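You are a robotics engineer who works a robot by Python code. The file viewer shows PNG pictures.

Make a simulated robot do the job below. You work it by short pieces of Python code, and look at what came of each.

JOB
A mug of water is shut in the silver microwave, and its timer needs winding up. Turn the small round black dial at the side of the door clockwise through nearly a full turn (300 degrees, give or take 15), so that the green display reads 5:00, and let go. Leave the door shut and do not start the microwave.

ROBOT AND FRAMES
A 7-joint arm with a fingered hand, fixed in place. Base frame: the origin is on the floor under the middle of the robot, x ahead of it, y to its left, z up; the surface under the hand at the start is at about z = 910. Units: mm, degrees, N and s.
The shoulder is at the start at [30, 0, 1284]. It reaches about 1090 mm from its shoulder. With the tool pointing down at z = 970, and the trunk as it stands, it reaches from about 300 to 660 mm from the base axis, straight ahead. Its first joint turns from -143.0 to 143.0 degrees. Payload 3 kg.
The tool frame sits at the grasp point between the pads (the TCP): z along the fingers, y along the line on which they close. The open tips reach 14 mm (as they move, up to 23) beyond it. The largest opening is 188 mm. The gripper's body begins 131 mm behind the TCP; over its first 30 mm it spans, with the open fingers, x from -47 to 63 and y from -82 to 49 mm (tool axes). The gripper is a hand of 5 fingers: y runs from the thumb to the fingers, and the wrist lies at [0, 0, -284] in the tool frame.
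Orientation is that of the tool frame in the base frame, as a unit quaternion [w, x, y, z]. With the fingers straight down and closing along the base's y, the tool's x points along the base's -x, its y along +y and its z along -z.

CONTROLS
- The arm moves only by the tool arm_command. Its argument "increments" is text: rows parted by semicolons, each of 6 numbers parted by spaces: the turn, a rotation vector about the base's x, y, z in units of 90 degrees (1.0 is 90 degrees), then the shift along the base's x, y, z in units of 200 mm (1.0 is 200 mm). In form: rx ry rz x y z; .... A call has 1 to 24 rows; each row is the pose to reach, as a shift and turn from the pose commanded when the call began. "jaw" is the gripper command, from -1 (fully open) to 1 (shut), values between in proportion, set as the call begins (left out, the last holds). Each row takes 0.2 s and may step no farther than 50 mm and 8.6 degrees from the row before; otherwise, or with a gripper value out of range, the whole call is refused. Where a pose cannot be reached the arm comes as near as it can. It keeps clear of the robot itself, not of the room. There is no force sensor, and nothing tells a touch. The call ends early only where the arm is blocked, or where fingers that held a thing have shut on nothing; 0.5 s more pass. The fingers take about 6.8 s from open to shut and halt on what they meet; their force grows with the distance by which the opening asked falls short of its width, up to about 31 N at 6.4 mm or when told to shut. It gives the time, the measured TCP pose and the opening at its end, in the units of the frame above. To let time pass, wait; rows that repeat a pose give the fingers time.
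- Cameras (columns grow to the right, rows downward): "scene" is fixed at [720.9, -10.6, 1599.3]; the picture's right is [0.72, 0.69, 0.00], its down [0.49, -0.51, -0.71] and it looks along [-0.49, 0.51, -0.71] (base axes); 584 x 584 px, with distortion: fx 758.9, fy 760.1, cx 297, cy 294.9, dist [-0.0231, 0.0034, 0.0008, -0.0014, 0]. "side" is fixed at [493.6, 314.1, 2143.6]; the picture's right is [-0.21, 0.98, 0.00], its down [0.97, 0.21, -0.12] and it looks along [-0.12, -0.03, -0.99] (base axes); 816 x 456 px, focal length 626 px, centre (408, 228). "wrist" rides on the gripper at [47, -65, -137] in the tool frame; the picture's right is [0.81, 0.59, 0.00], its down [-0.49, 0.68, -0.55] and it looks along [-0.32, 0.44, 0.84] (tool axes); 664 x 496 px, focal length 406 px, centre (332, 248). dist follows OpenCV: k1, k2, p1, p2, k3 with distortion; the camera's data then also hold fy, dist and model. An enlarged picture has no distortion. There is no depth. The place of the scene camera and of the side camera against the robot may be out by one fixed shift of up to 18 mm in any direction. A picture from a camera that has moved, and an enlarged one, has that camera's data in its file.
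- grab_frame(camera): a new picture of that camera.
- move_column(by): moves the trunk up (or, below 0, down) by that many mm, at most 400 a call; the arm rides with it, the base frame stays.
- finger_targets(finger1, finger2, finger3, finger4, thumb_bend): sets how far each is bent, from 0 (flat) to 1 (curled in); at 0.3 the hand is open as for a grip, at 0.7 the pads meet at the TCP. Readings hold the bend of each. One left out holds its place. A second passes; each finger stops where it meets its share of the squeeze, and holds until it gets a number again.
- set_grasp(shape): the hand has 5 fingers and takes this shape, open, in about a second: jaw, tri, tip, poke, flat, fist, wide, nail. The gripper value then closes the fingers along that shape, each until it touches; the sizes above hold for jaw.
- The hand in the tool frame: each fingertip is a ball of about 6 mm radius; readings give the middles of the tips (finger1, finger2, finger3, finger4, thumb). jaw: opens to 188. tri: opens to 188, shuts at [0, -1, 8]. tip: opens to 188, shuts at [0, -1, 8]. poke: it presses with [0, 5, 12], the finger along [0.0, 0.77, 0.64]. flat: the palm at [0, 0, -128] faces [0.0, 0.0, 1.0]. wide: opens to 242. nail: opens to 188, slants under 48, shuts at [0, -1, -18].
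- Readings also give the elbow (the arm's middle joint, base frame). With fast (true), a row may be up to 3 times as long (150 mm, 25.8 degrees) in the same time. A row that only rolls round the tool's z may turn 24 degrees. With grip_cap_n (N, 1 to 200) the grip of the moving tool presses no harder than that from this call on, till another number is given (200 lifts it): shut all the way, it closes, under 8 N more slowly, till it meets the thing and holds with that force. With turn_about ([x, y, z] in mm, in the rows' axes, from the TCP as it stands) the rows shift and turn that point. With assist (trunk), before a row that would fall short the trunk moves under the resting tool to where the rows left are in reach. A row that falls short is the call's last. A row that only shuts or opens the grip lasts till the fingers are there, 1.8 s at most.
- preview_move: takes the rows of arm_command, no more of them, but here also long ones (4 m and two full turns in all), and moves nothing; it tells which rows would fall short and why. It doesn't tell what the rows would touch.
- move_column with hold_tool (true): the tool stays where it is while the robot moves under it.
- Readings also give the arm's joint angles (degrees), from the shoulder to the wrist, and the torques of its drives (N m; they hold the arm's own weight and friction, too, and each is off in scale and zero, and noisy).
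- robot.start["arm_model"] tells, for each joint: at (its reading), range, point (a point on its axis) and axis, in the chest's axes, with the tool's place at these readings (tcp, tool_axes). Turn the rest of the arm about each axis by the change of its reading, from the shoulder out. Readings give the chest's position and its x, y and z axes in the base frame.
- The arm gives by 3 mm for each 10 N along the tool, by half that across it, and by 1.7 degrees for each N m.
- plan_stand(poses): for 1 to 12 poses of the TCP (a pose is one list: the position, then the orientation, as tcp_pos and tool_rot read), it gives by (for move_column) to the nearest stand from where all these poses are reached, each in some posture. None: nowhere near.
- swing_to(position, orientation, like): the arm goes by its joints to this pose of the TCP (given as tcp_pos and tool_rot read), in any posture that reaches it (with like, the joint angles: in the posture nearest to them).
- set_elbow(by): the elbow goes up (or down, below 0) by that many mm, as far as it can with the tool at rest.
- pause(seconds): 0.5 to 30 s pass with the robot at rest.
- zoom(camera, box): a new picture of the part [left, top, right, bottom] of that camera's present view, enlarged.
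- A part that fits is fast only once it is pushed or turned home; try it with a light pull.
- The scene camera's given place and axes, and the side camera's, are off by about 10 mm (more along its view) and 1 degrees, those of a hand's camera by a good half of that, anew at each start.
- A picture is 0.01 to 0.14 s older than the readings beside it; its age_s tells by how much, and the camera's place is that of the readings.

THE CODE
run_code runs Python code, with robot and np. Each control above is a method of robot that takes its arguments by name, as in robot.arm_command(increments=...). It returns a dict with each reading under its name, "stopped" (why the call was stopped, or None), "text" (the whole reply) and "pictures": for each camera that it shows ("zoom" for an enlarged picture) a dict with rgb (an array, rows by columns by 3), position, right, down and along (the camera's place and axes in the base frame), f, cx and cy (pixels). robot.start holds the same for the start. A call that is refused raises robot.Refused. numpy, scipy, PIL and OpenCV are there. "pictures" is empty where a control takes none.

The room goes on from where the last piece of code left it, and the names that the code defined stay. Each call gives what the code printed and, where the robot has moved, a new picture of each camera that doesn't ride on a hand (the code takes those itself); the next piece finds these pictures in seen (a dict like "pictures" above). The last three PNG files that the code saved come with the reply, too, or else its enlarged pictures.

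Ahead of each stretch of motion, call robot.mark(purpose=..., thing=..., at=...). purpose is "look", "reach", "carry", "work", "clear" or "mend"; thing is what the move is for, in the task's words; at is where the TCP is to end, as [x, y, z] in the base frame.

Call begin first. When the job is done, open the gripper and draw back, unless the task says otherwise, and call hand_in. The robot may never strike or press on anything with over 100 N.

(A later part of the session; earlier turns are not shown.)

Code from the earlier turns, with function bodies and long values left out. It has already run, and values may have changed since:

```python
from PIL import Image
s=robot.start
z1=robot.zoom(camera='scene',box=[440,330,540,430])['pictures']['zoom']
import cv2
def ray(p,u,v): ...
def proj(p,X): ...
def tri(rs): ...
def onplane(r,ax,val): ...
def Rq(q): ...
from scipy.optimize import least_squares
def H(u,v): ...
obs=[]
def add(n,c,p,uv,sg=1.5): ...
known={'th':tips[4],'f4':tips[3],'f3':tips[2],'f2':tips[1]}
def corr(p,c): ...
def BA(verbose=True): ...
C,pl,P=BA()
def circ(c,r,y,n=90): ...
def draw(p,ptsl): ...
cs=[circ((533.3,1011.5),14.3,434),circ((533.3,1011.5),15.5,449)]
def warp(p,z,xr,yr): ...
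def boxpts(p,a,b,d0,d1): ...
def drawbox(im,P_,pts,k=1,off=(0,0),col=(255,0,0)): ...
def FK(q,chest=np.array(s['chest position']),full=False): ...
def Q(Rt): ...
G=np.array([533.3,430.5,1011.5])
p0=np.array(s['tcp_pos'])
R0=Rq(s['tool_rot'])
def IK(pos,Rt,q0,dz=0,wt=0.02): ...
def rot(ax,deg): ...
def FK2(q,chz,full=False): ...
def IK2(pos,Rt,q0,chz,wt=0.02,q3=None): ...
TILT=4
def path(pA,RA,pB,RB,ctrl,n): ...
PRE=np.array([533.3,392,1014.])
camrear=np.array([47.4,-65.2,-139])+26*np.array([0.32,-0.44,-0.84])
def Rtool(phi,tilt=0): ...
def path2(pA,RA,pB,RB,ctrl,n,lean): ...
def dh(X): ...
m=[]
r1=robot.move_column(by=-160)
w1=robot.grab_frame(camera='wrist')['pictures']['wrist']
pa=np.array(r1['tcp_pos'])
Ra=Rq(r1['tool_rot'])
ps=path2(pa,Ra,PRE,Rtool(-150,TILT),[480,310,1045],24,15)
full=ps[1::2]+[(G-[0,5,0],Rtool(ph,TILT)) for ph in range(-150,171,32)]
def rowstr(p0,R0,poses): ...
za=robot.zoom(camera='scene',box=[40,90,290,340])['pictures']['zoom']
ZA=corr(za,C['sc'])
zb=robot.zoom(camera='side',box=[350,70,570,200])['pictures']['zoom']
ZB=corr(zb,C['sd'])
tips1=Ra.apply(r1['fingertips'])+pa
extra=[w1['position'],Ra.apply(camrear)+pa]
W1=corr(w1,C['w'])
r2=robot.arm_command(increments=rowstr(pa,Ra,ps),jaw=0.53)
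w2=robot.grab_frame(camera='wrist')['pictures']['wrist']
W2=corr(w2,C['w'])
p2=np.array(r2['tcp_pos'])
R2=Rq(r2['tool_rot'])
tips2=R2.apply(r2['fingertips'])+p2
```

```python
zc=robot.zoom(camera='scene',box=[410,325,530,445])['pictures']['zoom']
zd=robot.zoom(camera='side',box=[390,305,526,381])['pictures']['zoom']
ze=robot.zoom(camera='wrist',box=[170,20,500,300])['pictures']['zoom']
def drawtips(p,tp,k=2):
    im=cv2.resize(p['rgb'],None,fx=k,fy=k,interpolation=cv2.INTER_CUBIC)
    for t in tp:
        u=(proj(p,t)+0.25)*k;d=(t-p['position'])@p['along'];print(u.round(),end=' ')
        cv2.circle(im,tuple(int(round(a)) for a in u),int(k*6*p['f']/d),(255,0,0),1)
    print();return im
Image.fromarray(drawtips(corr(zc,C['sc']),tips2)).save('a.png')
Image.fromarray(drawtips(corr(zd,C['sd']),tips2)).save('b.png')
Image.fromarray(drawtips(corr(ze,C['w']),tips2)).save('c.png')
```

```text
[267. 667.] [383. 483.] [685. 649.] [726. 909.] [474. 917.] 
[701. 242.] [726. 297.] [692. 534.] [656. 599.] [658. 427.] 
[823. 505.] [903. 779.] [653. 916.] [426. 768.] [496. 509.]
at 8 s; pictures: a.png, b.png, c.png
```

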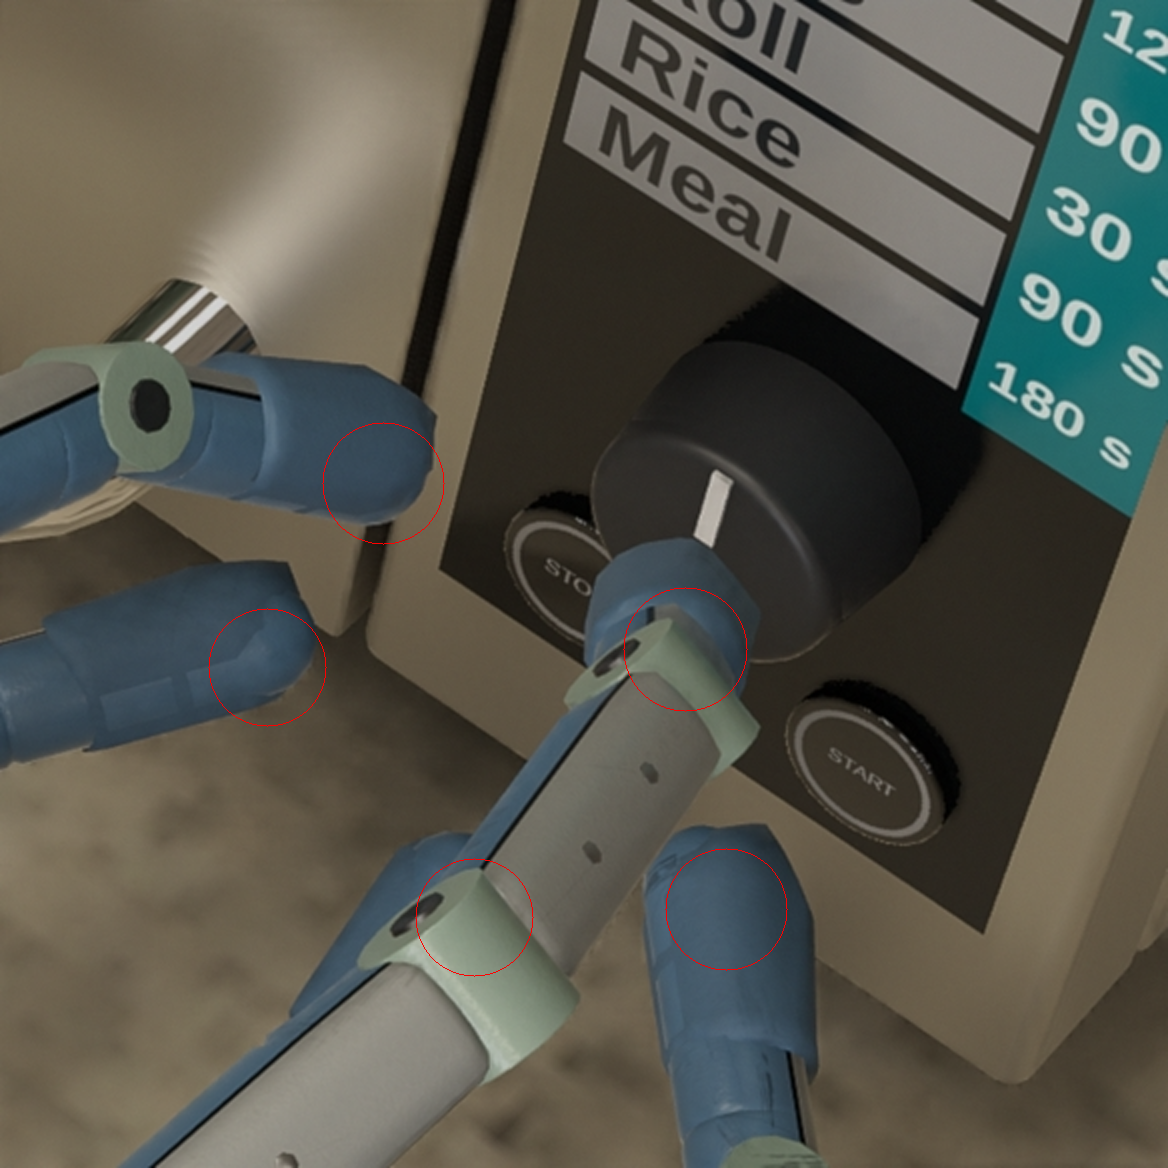

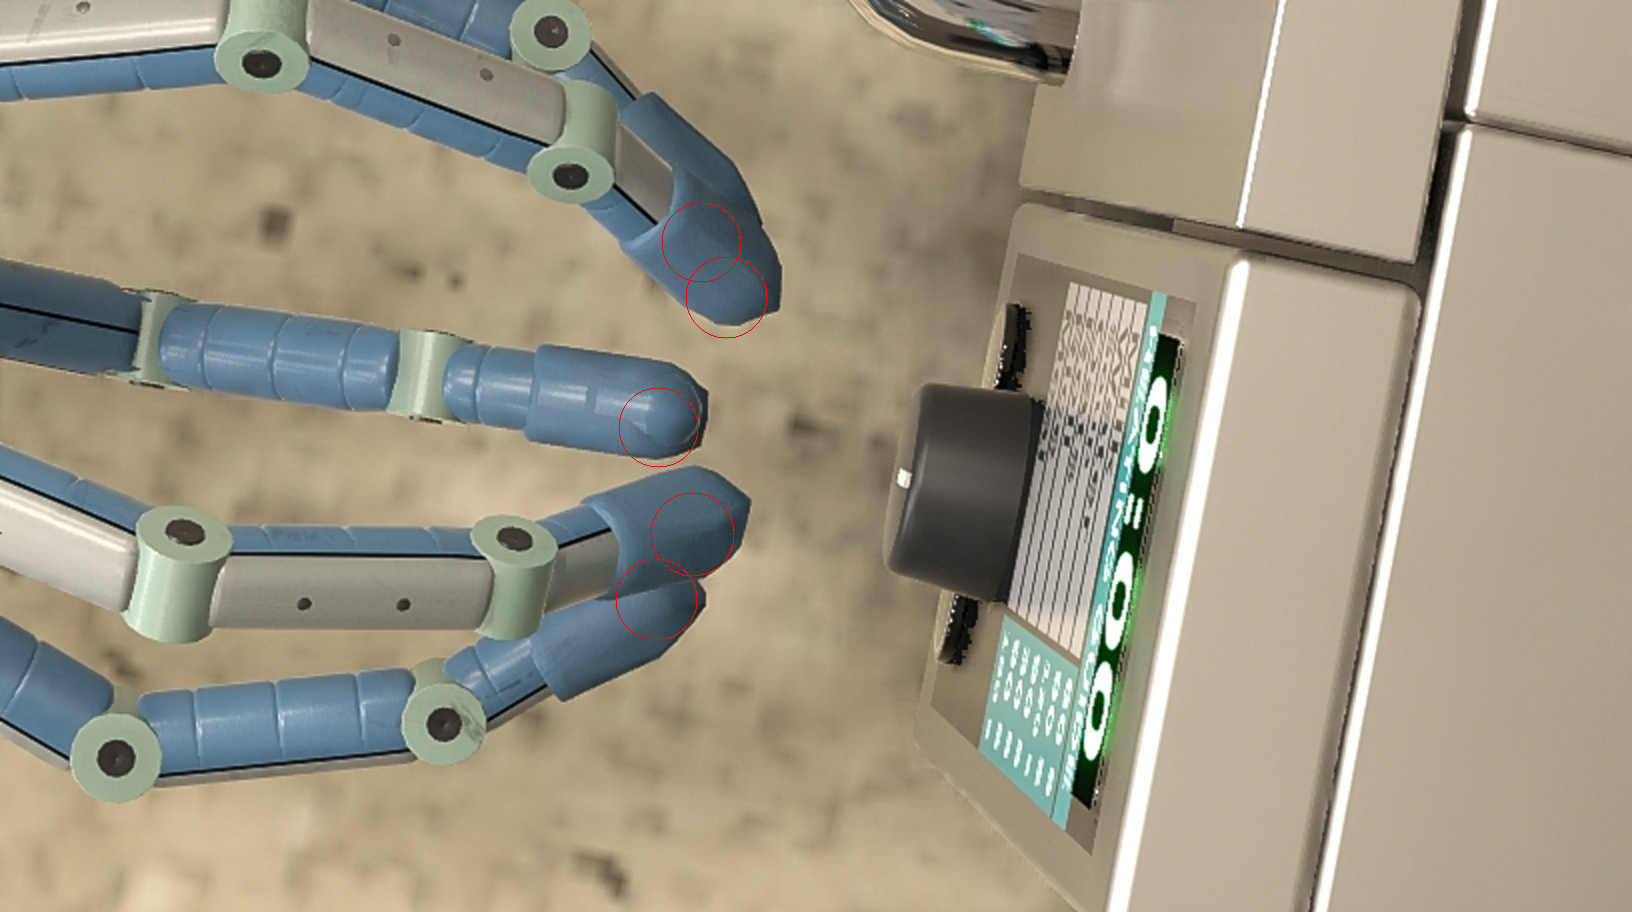

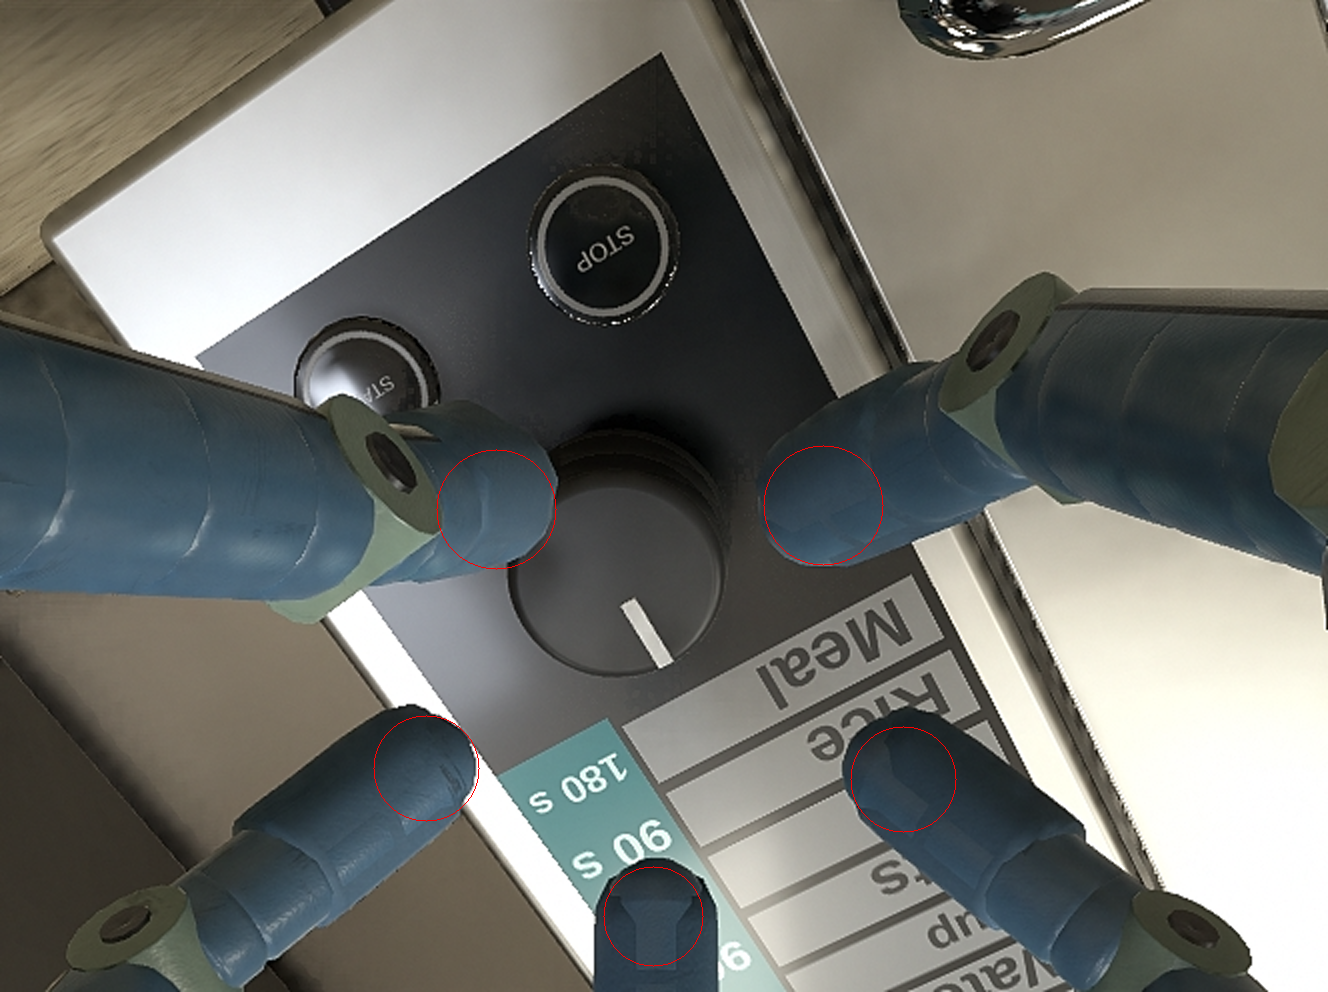

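```python
obs=[(n,c,p,uv,sg*(2.5 if (c=='w' or n in known) else 1)) for n,c,p,uv,sg in obs]
for i in range(5): known[f'k{i}']=tips2[i]
for i,uv in {0:(257,643),1:(371,463),2:(673,628),3:(713,886)}.items(): add(f'k{i}','sc',zc,H(*uv),2 if i<2 else 4)
for i,uv in {4:(662,409),1:(731,284),2:(697,518)}.items(): add(f'k{i}','sd',zd,H(*uv),1.5)
for i,uv in {4:(495,503),0:(819,505),1:(898,775),2:(655,913),3:(423,768)}.items(): add(f'k{i}','w',ze,H(*uv),2.5)
for n,uv in dict(Pbl=(662,52),Pbr=(195,357),stop=(605,248),mb=(628,601),mt=(665,663),Pmeal=(911,574),Ptealbl=(607,717),Ptealbr=(499,773)).items(): add(n,'w',ze,H(*uv),1.2)
add('Ptr','w',w2,H(799,790),1)
C,pl,P=BA()
ZE=corr(ze,C['w']);ZC=corr(zc,C['sc']);ZD=corr(zd,C['sd']);Z1=corr(z1,C['sc'])
yf=P['mb'][1]+1.3
def fitc(pts):
    pts=np.array(pts)[:,[0,2]];o=least_squares(lambda x:np.linalg.norm(pts-x[:2],axis=1)-x[2],[535,1010,14]);return o.x.round(2)
print(fitc([onplane(ray(ZE,*H(*uv)),1,yf) for uv in [(508,575),(535,643),(612,676),(692,646),(725,570),(700,503),(620,470)]]))
print(fitc([onplane(ray(Z1,*uv),1,yf) for uv in [(180,265),(190,305),(225,348),(280,367),(320,348),(186,243)]]))
for uv in [(920,385),(890,568),(1035,395),(1003,602)]: print(onplane(ray(ZD,*H(*uv)),2,1010))
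```

```text
cost 18.494790999613677 {'sc': array([-11.21,   4.64,  -9.41,  -0.85,   0.19,  -0.02]), 'sd': array([ 4.12,  0.48, 10.47,  0.2 ,  0.22,  0.47]), 'w': array([-1.14, -0.47,  9.97,  0.18,  0.22, -0.03])} [-2.4 -2.5 -3.5] [4.4977e+02 8.0000e-02 7.1000e-01] [0.3  0.2  0.48]
Dbl [100.1 449.9 936.9] [1.6 1.4 1.5]
Dbr [490.2 450.4 936.8] [0.5 0.5 1.4]
Dwbl [140.1 449.9 995.8] [1.1 1.2 1.1]
Dwbr [430.9 450.4 995.8] [0.5 0.5 1.1]
Dwtl [ 140.2  450.  1146.9] [1.1 1.2 0.9]
Dwtr [ 431.   450.4 1146.9] [0.5 0.5 0.9]
Pbl [500.4 449.7 959.3] [0.3 0.4 0.4]
Pbr [570.  449.9 959.3] [0.3 0.4 0.4]
Pmeal [ 502.4  449.6 1032.6] [0.3 0.3 0.4]
Ptealbl [ 550.6  449.8 1030.3] [0.3 0.3 0.4]
Ptealbr [ 569.8  449.9 1029.9] [0.3 0.4 0.4]
Ptl [ 500.3  449.6 1168.1] [0.4 0.4 0.9]
Ptr [ 569.9  449.9 1168.1] [0.4 0.4 0.8]
mb [ 535.2  433.  1010.8] [0.3 0.4 0.4]
mt [ 535.2  433.3 1020.9] [0.3 0.4 0.4]
stop [517.3 447.1 974.2] [0.3 0.4 0.4]
t2 [ 431.5  450.4 1186.1] [0.7 0.8 1.2]
t3 [ 139.4  450.9 1186.1] [1.6 1.5 1.3]
tl [ 100.2  450.4 1186.6] [1.5 1.5 1.2]
tr [ 490.2  450.4 1186.5] [0.5 0.8 1.2]
[]
[ 535.05 1007.52   13.95]
[ 535.31 1008.02   14.07]
[ 521.9  433.3 1010. ]
[ 548.9  434.2 1010. ]
[ 519.9  450.2 1010. ]
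[ 550.3  451.4 1010. ]
at 8 s; pictures: none, as the robot has not moved
```

```python
F=np.array([535.2,438.5,1007.8]);off=np.array([0,0,7.9])
def pose(ph,F_=None,tilt=TILT):
    Rt=Rtool(ph,tilt);return ((F if F_ is None else F_)-Rt.apply(off),Rt)
pg,Rg=pose(-150);d=pg-p2;print(d)
ps=[(p2+d*[a,b,a],Rg) for a,b in ((.35,.15),(.7,.38),(.95,.62),(1,.82),(1,.95),(1,1))]
robot.mark(purpose='reach',thing='timer dial of the microwave',at=[float(a) for a in pg])
r3=robot.arm_command(increments=rowstr(p2,Rg,ps));print(r3['text'])
def look(r):
    tp=Rq(r['tool_rot']).apply(r['fingertips'])+r['tcp_pos'];print(tp.round(1),tp.mean(0).round(1))
    zc=robot.zoom(camera='scene',box=[374,225,584,445])['pictures']['zoom']
    zd=robot.zoom(camera='side',box=[390,305,526,381])['pictures']['zoom']
    ze=robot.zoom(camera='wrist',box=[132,50,532,350])['pictures']['zoom']
    for n,p in (('a',zc),('b',zd),('c',ze)):
        Image.fromarray(cv2.resize(p['rgb'],None,fx=2,fy=2,interpolation=cv2.INTER_CUBIC)).save(n+'.png')
    return zc,zd,ze
L3=look(r3)
```

```text
[ 3.77553807 38.019244   -4.32275406]
time: 9.5
tcp_pos: [537.1, 431.1, 1010.4]
tool_rot: [0.024, -0.05, 0.727, 0.685]
width: 43.1
shape: jaw
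bend: [0.61, 0.61, 0.61, 0.61, 0.61]
fingertips: [[26.2, -9.3, 7.3], [16.3, 23.2, 7.9], [-17.5, 22.5, 8.2], [-26.1, -8.7, 8.6], [-0.3, -27.9, 7.5]]
joint angles: [-40.7, 32.3, 23.0, 11.1, 85.5, 31.9, -145.7]
joint torques: [0.07, -10.85, 0.62, -2.46, 1.95, 1.01, -0.03]
elbow: [417.0, 90.5, 1185.0]
joints allow a turn about the tool's z of: [320.0, -40.0]
trunk travel left (down, up): [-232.0, 258.0]
chest position: [0.3, 0.8, 1209.3]
chest axes: [[1.0, 0.0, 0.0], [0.0, 1.0, 0.0], [0.0, 0.0, 1.0]]
[[ 511.8  436.8  998. ]
 [ 518.2  439.7 1031.3]
 [ 551.8  441.3 1034. ]
 [ 563.7  440.2 1003.9]
 [ 540.1  437.   982.3]] [ 537.1  439.  1009.9]
at 9 s; pictures: scene, side, a.png, b.png, c.png
```

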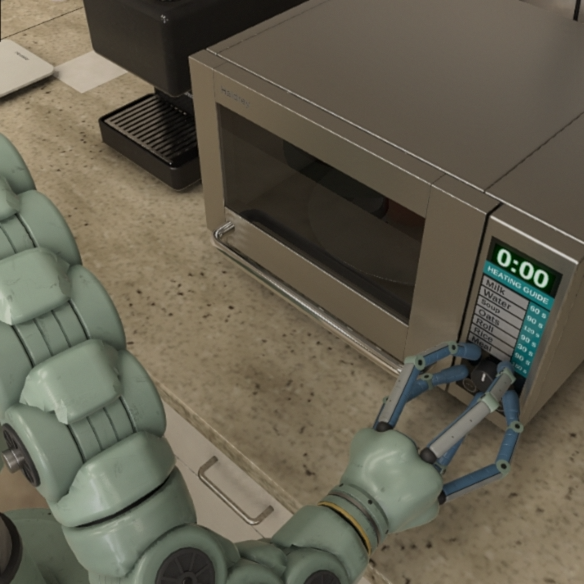

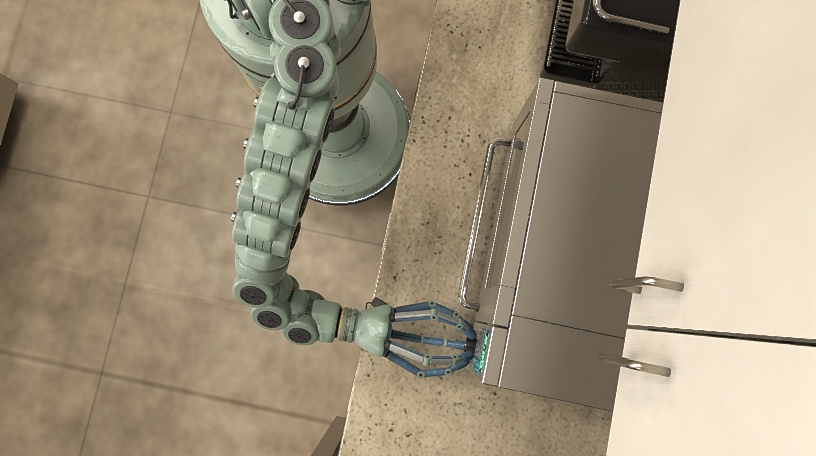

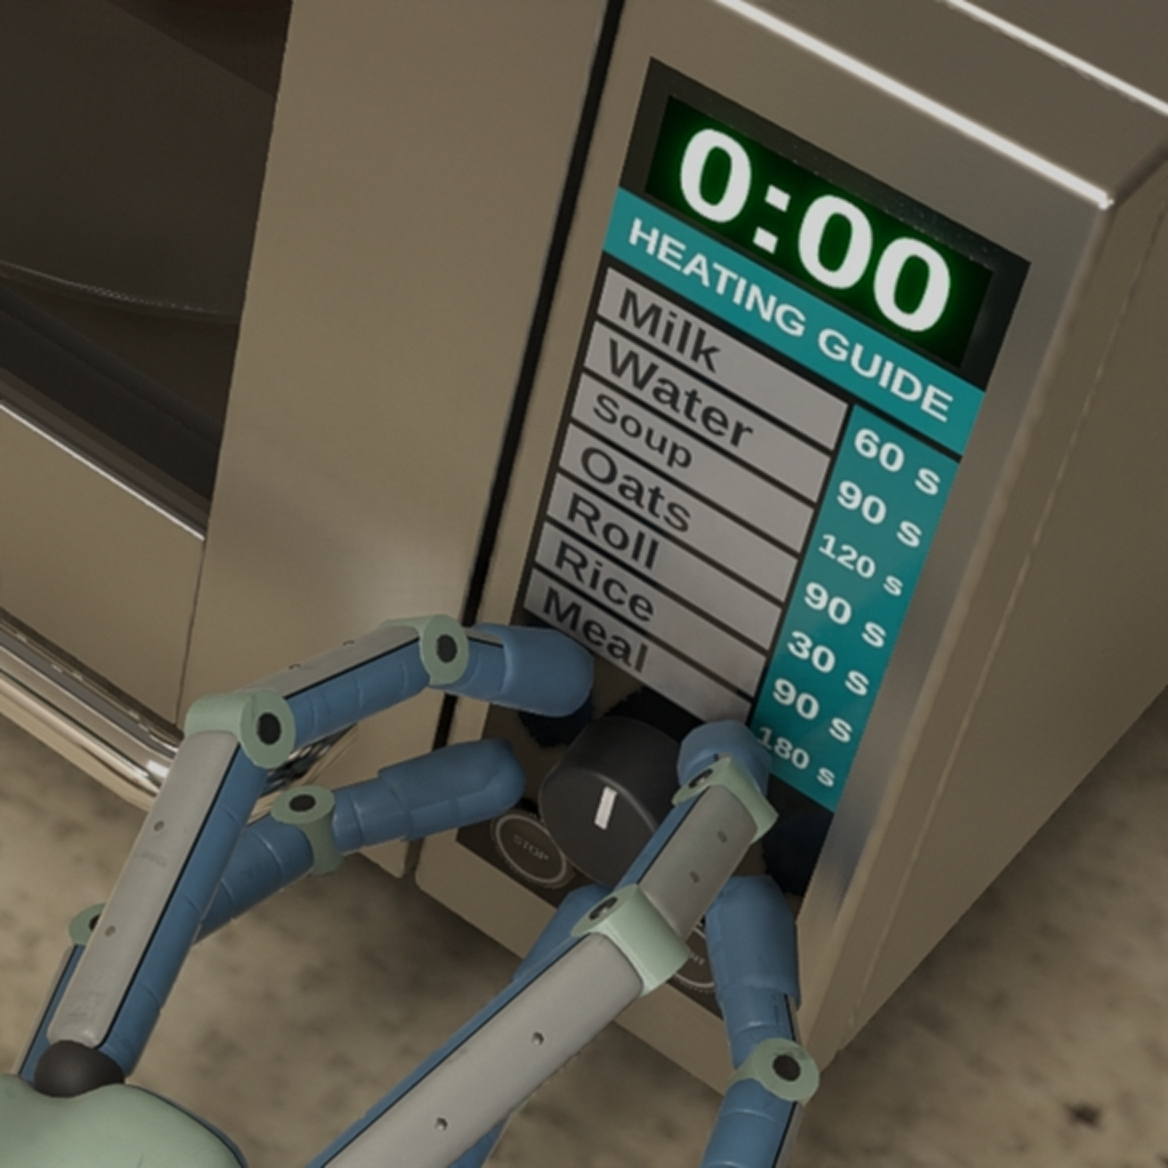

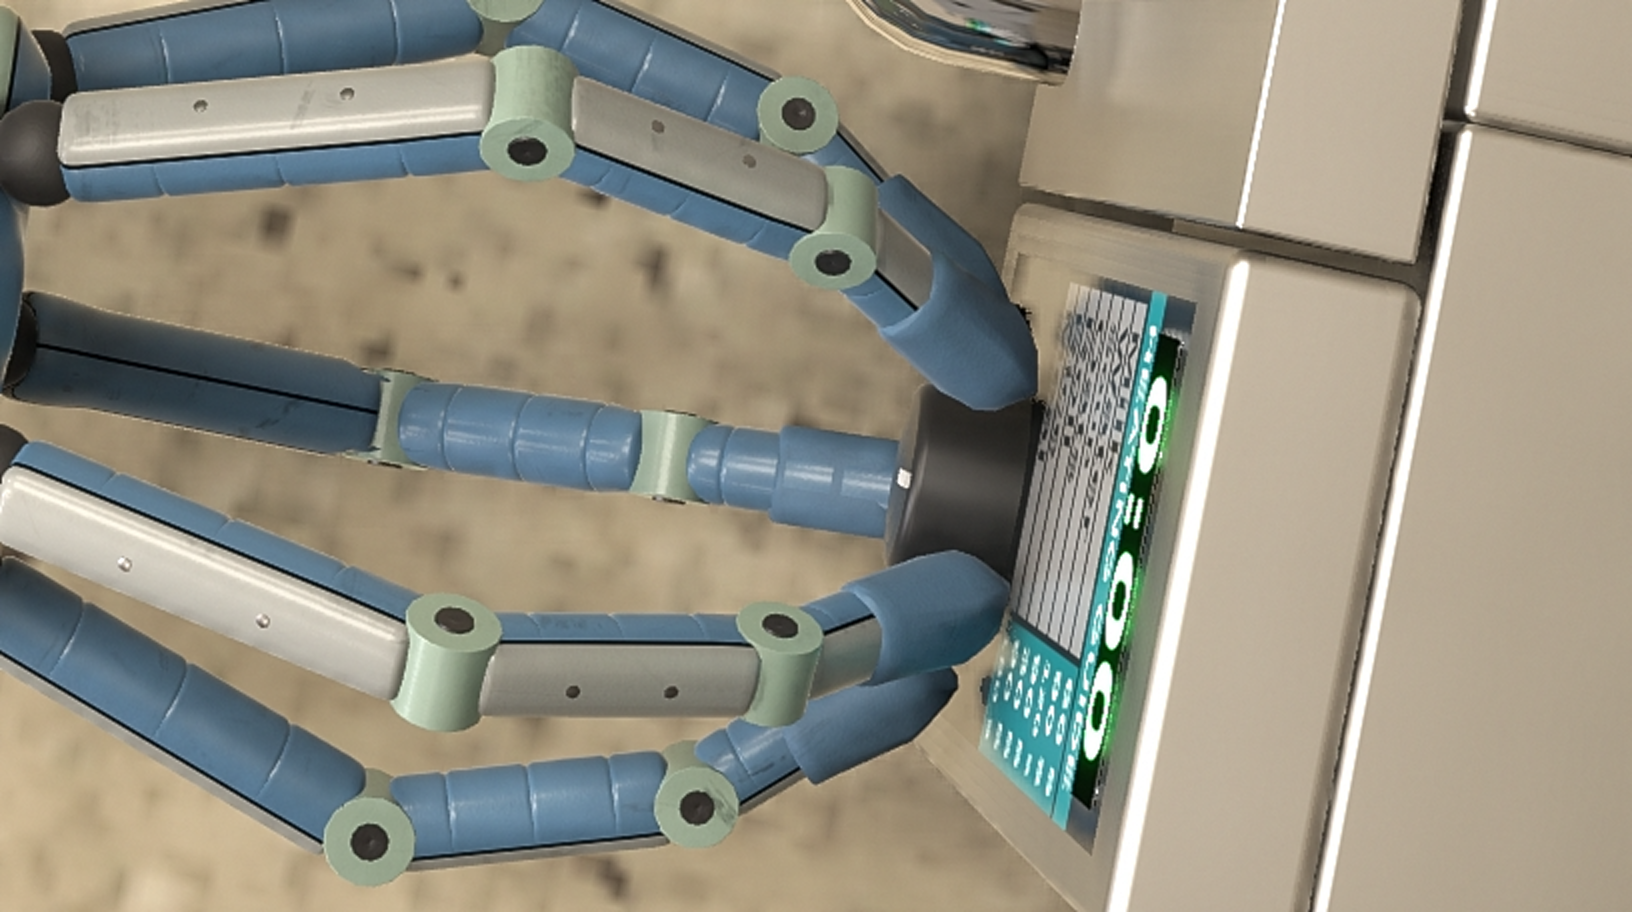

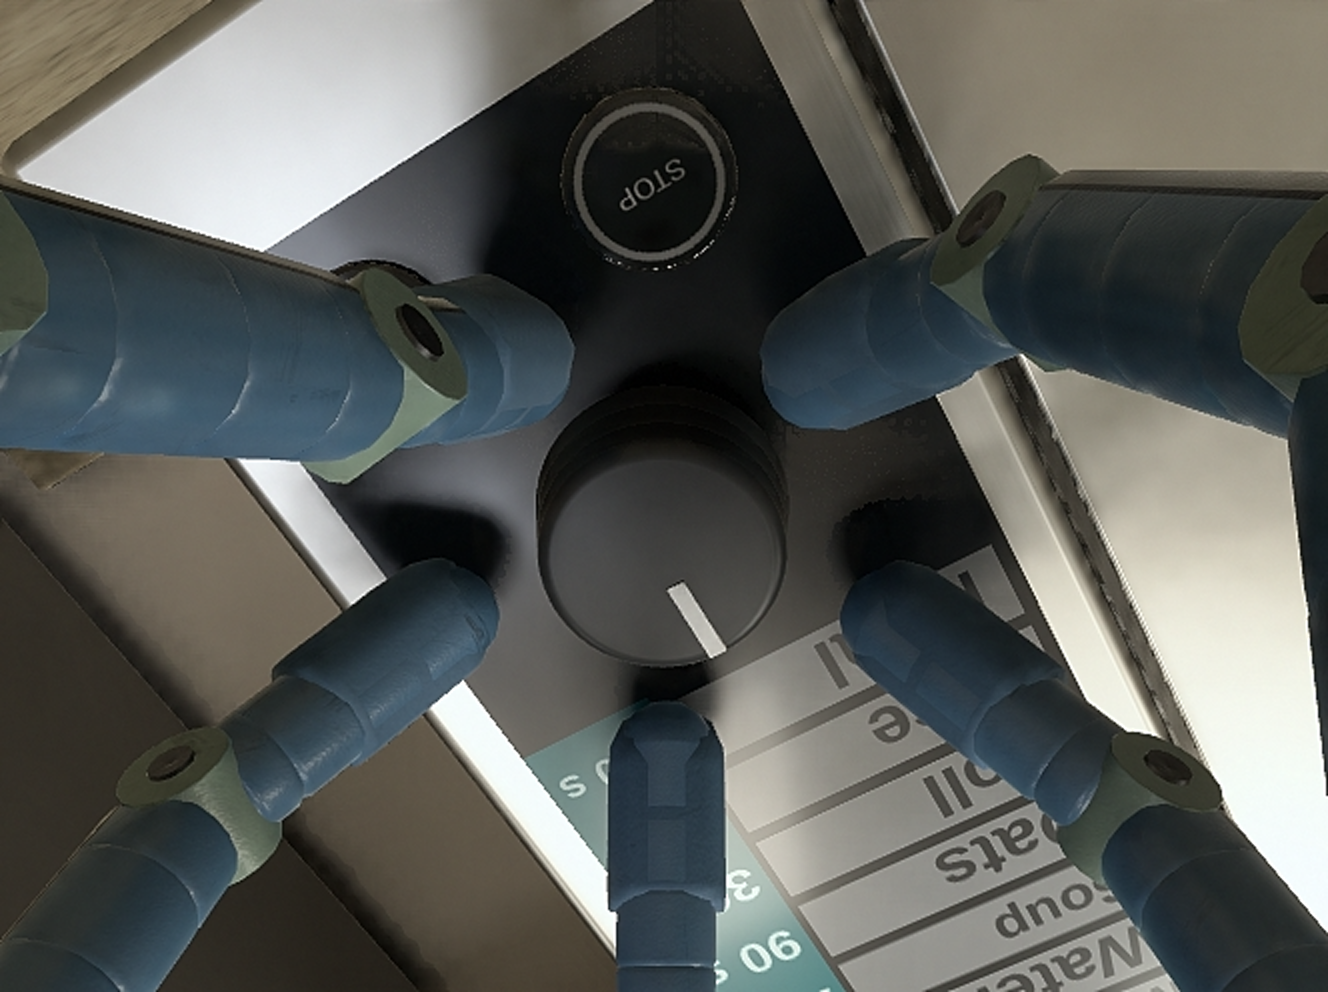

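```python
A_,B_,E_=corr(L3[0],C['sc']),corr(L3[1],C['sd']),corr(L3[2],C['w'])
a=tri([ray(ZC,*H(150,405)),ray(ZD,*H(570,176))]);b=tri([ray(A_,*H(445,650)),ray(B_,*H(832,263))]);print(a,b,b[0]-a[0])
pts={'stop':(652,186),'mb':(676,586),'mt':(717,653),'Pmeal':(991,544),'Ptealbr':(526,757),'Ptealbl':(651,697)}
o=least_squares(lambda t:np.ravel([proj(E_,P[n]-t)-H(*uv) for n,uv in pts.items()]),np.zeros(3))
print('true tcp by wrist',np.array(r3['tcp_pos'])+o.x,o.fun.round(1),'wanted',pg)
```

```text
(array([ 502.2,  374.4, 1057. ]), [0.1, 0.1]) (array([ 506.4,  413.2, 1054.5]), [0.1, 0.1]) [ 4.2 38.8 -2.5]
true tcp by wrist [ 537.34312292  431.23039733 1009.93588252] [ 0.   0.3  0.4 -0.1  1.6 -0.2  0.2  0.6 -0.8 -0.7 -1.7  0. ] wanted [ 535.47553807  430.619244   1008.27724594]
at 9 s; pictures: none, as the robot has not moved
```

```python
robot.mark(purpose='reach',thing='timer dial of the microwave',at=[float(a) for a in pg])
d=np.array([-1.3,-0.3,-1.6])
r4=robot.arm_command(increments=rowstr(pg,Rg,[(pg+d*a,Rg) for a in (0.7,1,1,1)]),jaw=1,grip_cap_n=18);print(r4['text'])
L4=look(r4)
```

```text
time: 10.8
tcp_pos: [534.8, 430.7, 1007.6]
tool_rot: [0.024, -0.05, 0.727, 0.685]
width: 24.3
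shape: jaw
bend: [0.66, 0.66, 0.65, 0.65, 0.65]
fingertips: [[14.9, -4.8, 6.9], [10.7, 13.8, 7.0], [-11.4, 14.4, 7.9], [-18.4, -5.6, 8.3], [0.4, -16.4, 6.7]]
joint angles: [-40.9, 32.3, 23.1, 11.2, 85.5, 31.9, -146.2]
joint torques: [-0.52, -9.8, -0.24, -1.2, 1.29, 1.97, -0.1]
elbow: [414.5, 88.2, 1183.6]
joints allow a turn about the tool's z of: [320.0, -30.0]
trunk travel left (down, up): [-232.0, 258.0]
chest position: [0.4, 0.8, 1209.3]
chest axes: [[1.0, 0.0, -0.0001], [0.0, 1.0, 0.0], [0.0001, 0.0, 1.0]]
[[ 520.3  436.7 1000.9]
 [ 522.5  438.  1019.8]
 [ 544.3  439.9 1022.6]
 [ 553.4  439.4 1003.4]
 [ 535.9  436.4  990.9]] [ 535.3  438.1 1007.5]
at 11 s; pictures: scene, side, a.png, b.png, c.png
```

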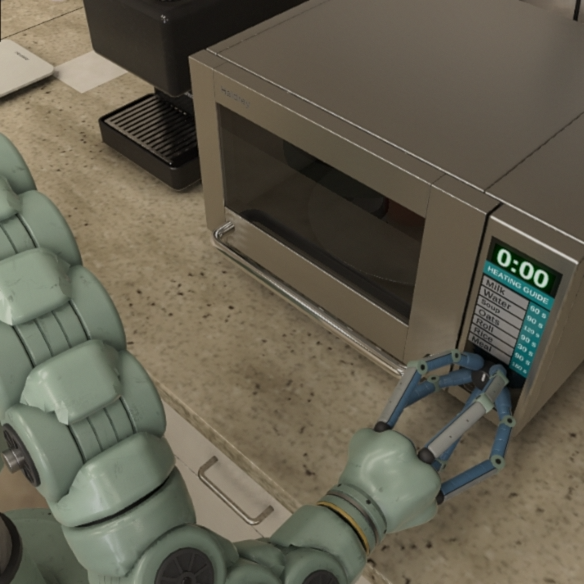

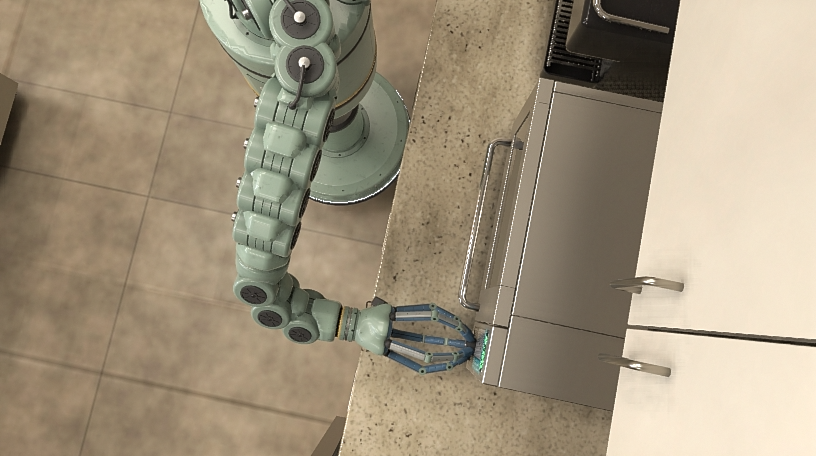

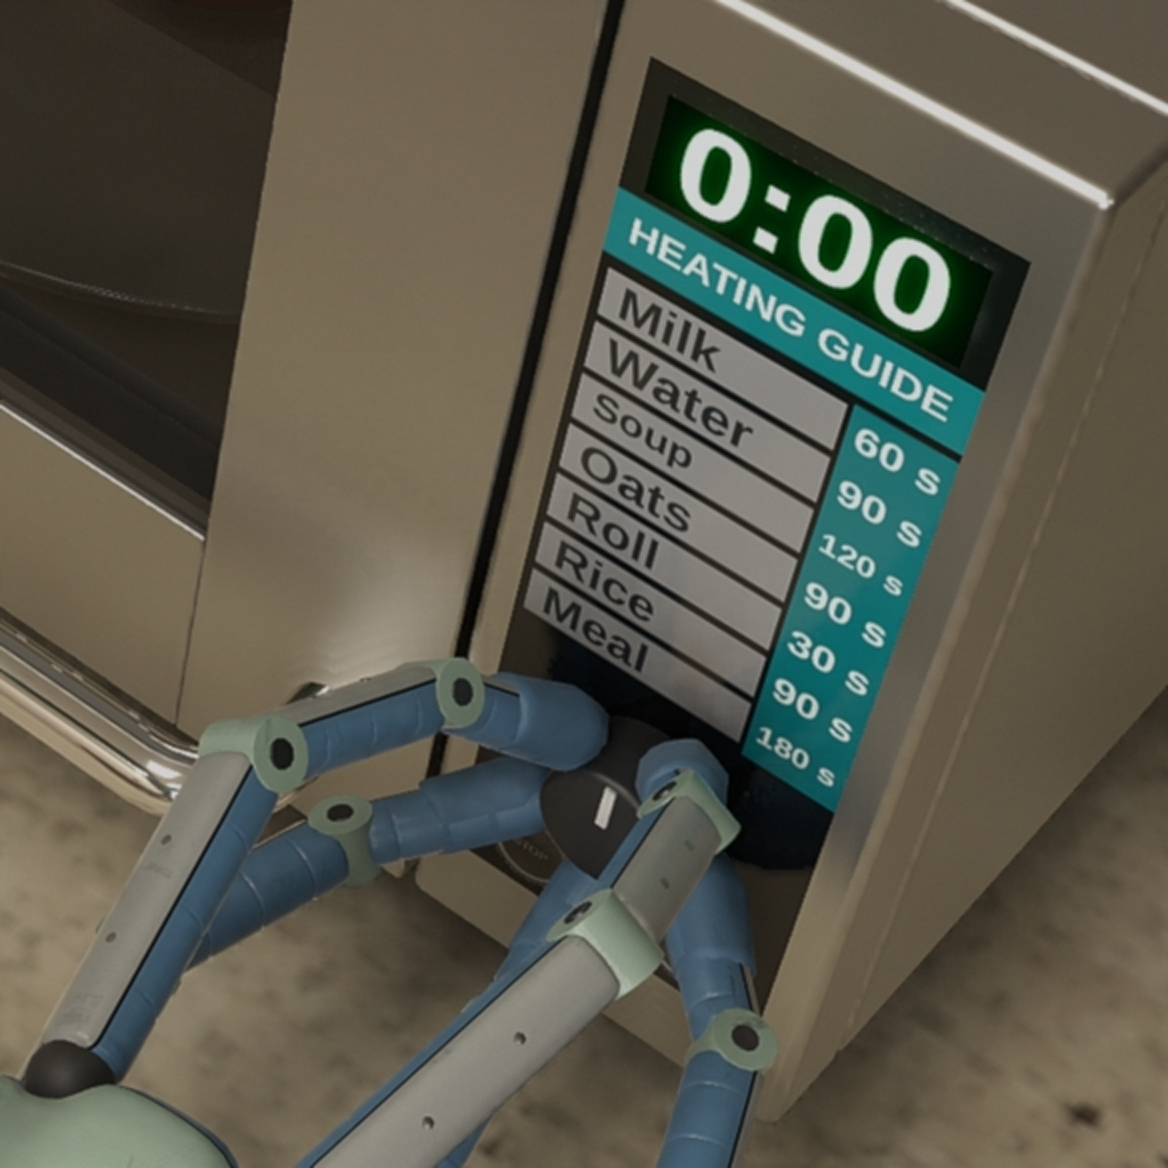

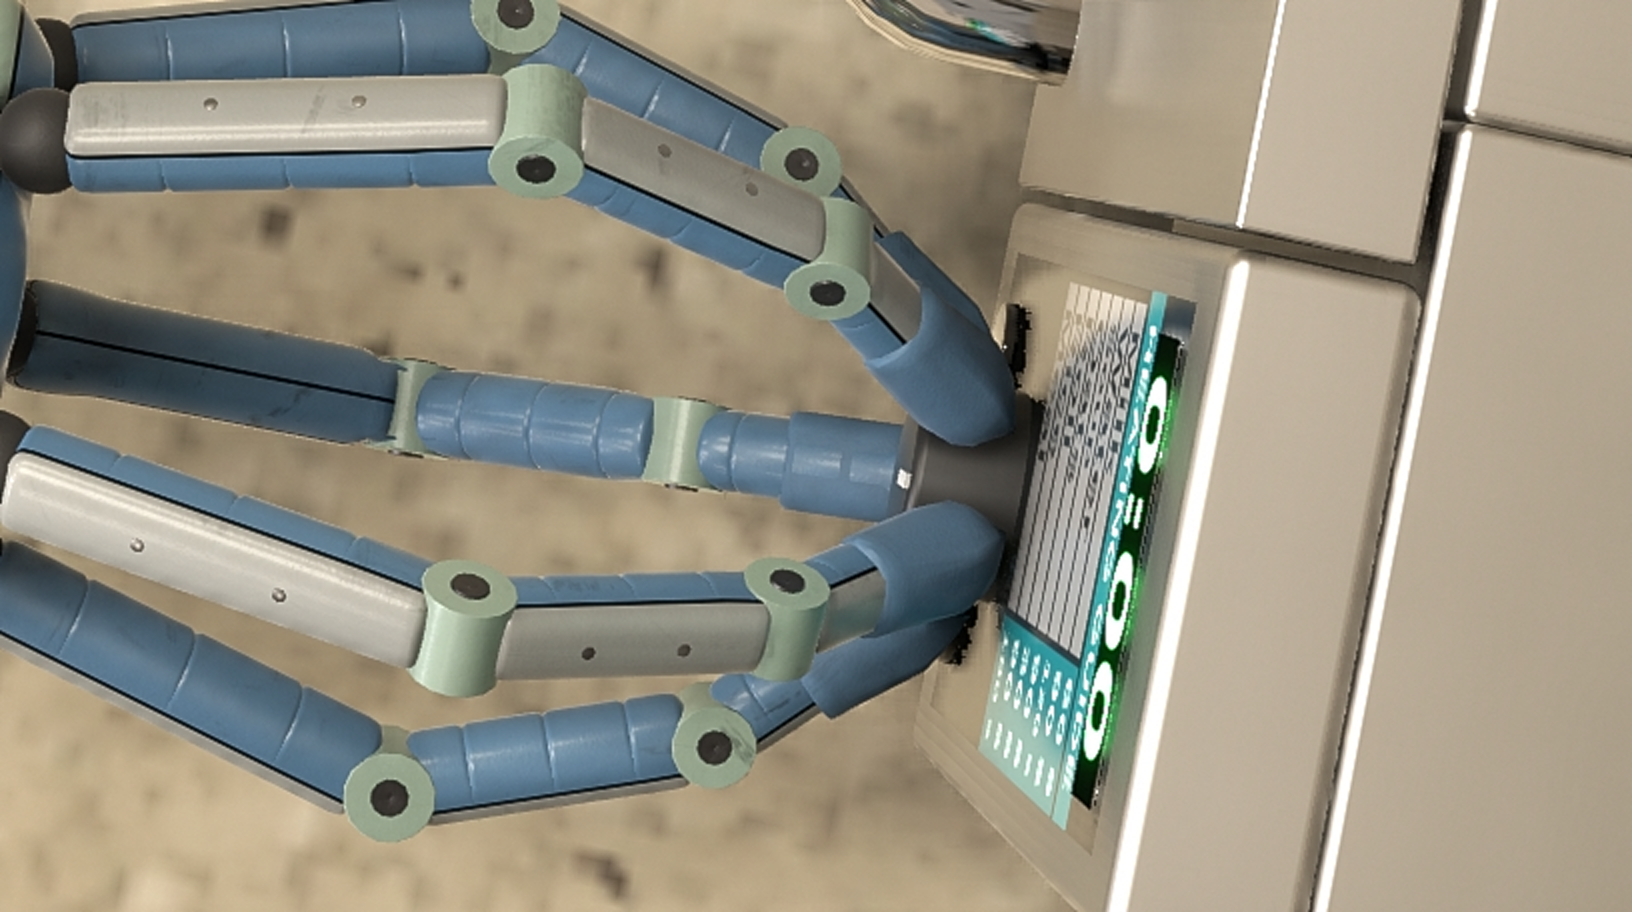

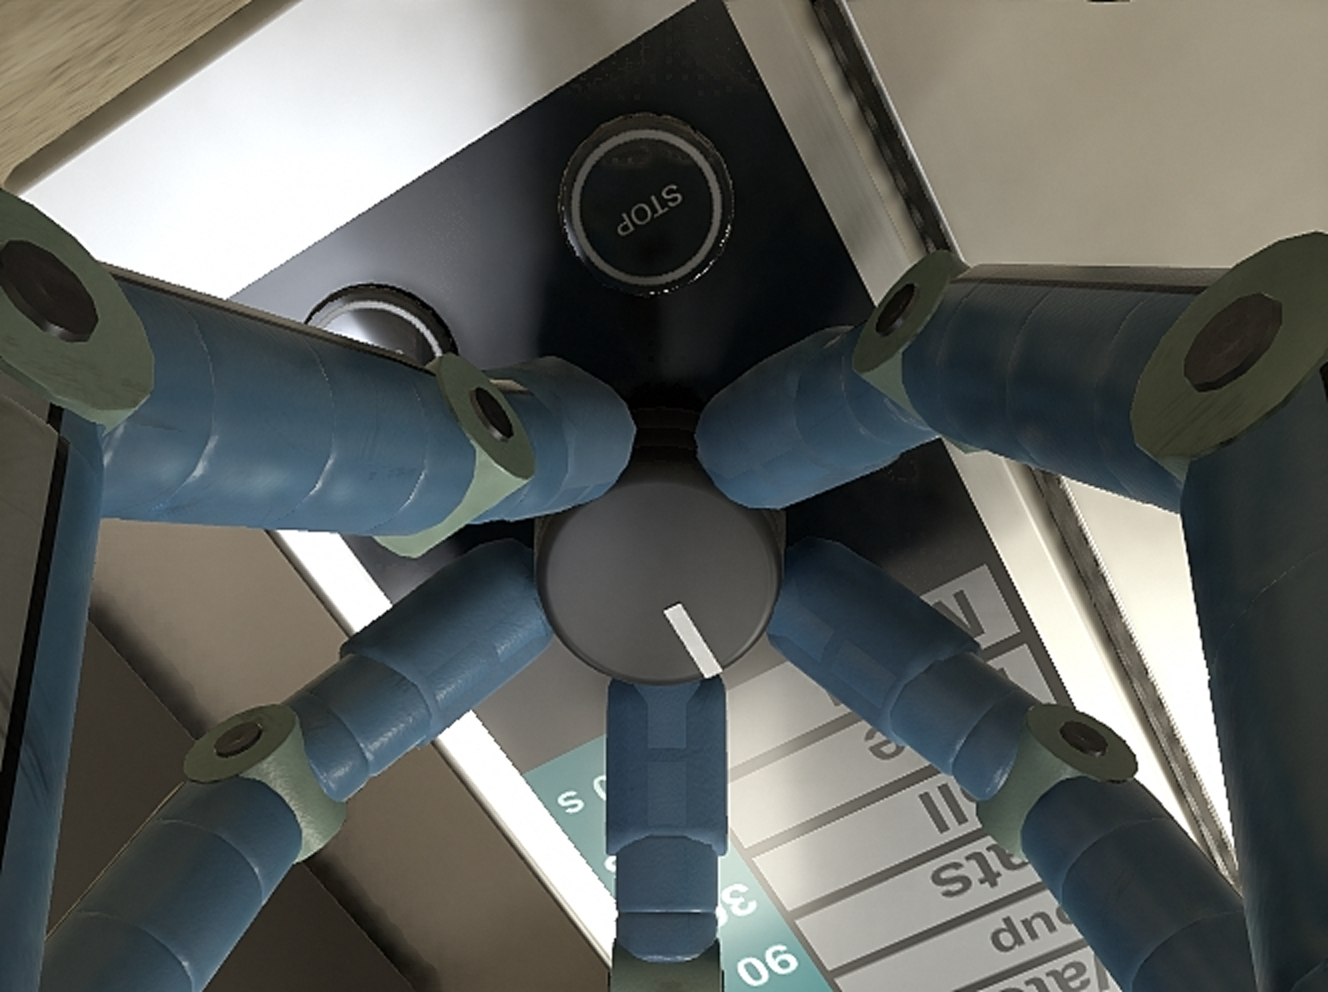

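```python
off=np.array([-0.5,-0.2,7.5])
pg,Rg=pose(-150)
pv=robot.preview_move(increments=rowstr(pg,Rg,[pose(ph) for ph in np.linspace(-137,160,24)]))['text'];print(pv)
assert 'every row is in reach' in pv
st=np.array([4,7]+[8.4]*22);st*=195/st.sum()
robot.mark(purpose='work',thing='timer dial of the microwave',at=[float(a) for a in pg])
r5=robot.arm_command(increments=rowstr(pg,Rg,[pose(-150+a) for a in np.cumsum(st)]));print(r5['text'])
L5=look(r5)
```

```text
every row is in reach
fingertips at the last pose, as now bent (base frame): [[530.0, 436.0, 991.0], [517.0, 438.0, 1006.0], [528.0, 440.0, 1024.0], [550.0, 439.0, 1018.0], [549.0, 436.0, 997.0]]
time: 16.1
tcp_pos: [535.9, 431.3, 1007.6]
tool_rot: [0.724, -0.685, 0.073, 0.039]
width: 24.2
shape: jaw
bend: [0.66, 0.66, 0.65, 0.65, 0.65]
fingertips: [[14.9, -4.8, 6.9], [10.7, 13.8, 7.0], [-11.0, 15.4, 7.5], [-17.2, -5.9, 7.2], [0.4, -16.4, 6.7]]
joint angles: [-12.6, 31.5, 3.6, 15.4, 99.0, 29.9, 32.8]
joint torques: [-1.56, -7.06, -4.83, 4.36, -1.53, 3.24, -0.04]
elbow: [437.0, 59.1, 1170.7]
joints allow a turn about the tool's z of: [140.0, -220.0]
trunk travel left (down, up): [-232.0, 258.0]
chest position: [0.8, 1.0, 1209.3]
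chest axes: [[1.0, 0.0, -0.0005], [0.0, 1.0, -0.0002], [0.0005, 0.0002, 1.0]]
[[ 551.7  437.3 1010.3]
 [ 544.7  438.6  992.6]
 [ 523.   440.2  994.6]
 [ 520.2  438.9 1016.5]
 [ 539.2  437.  1024. ]] [ 535.8  438.4 1007.6]
at 16 s; pictures: scene, side, a.png, b.png, c.png
```

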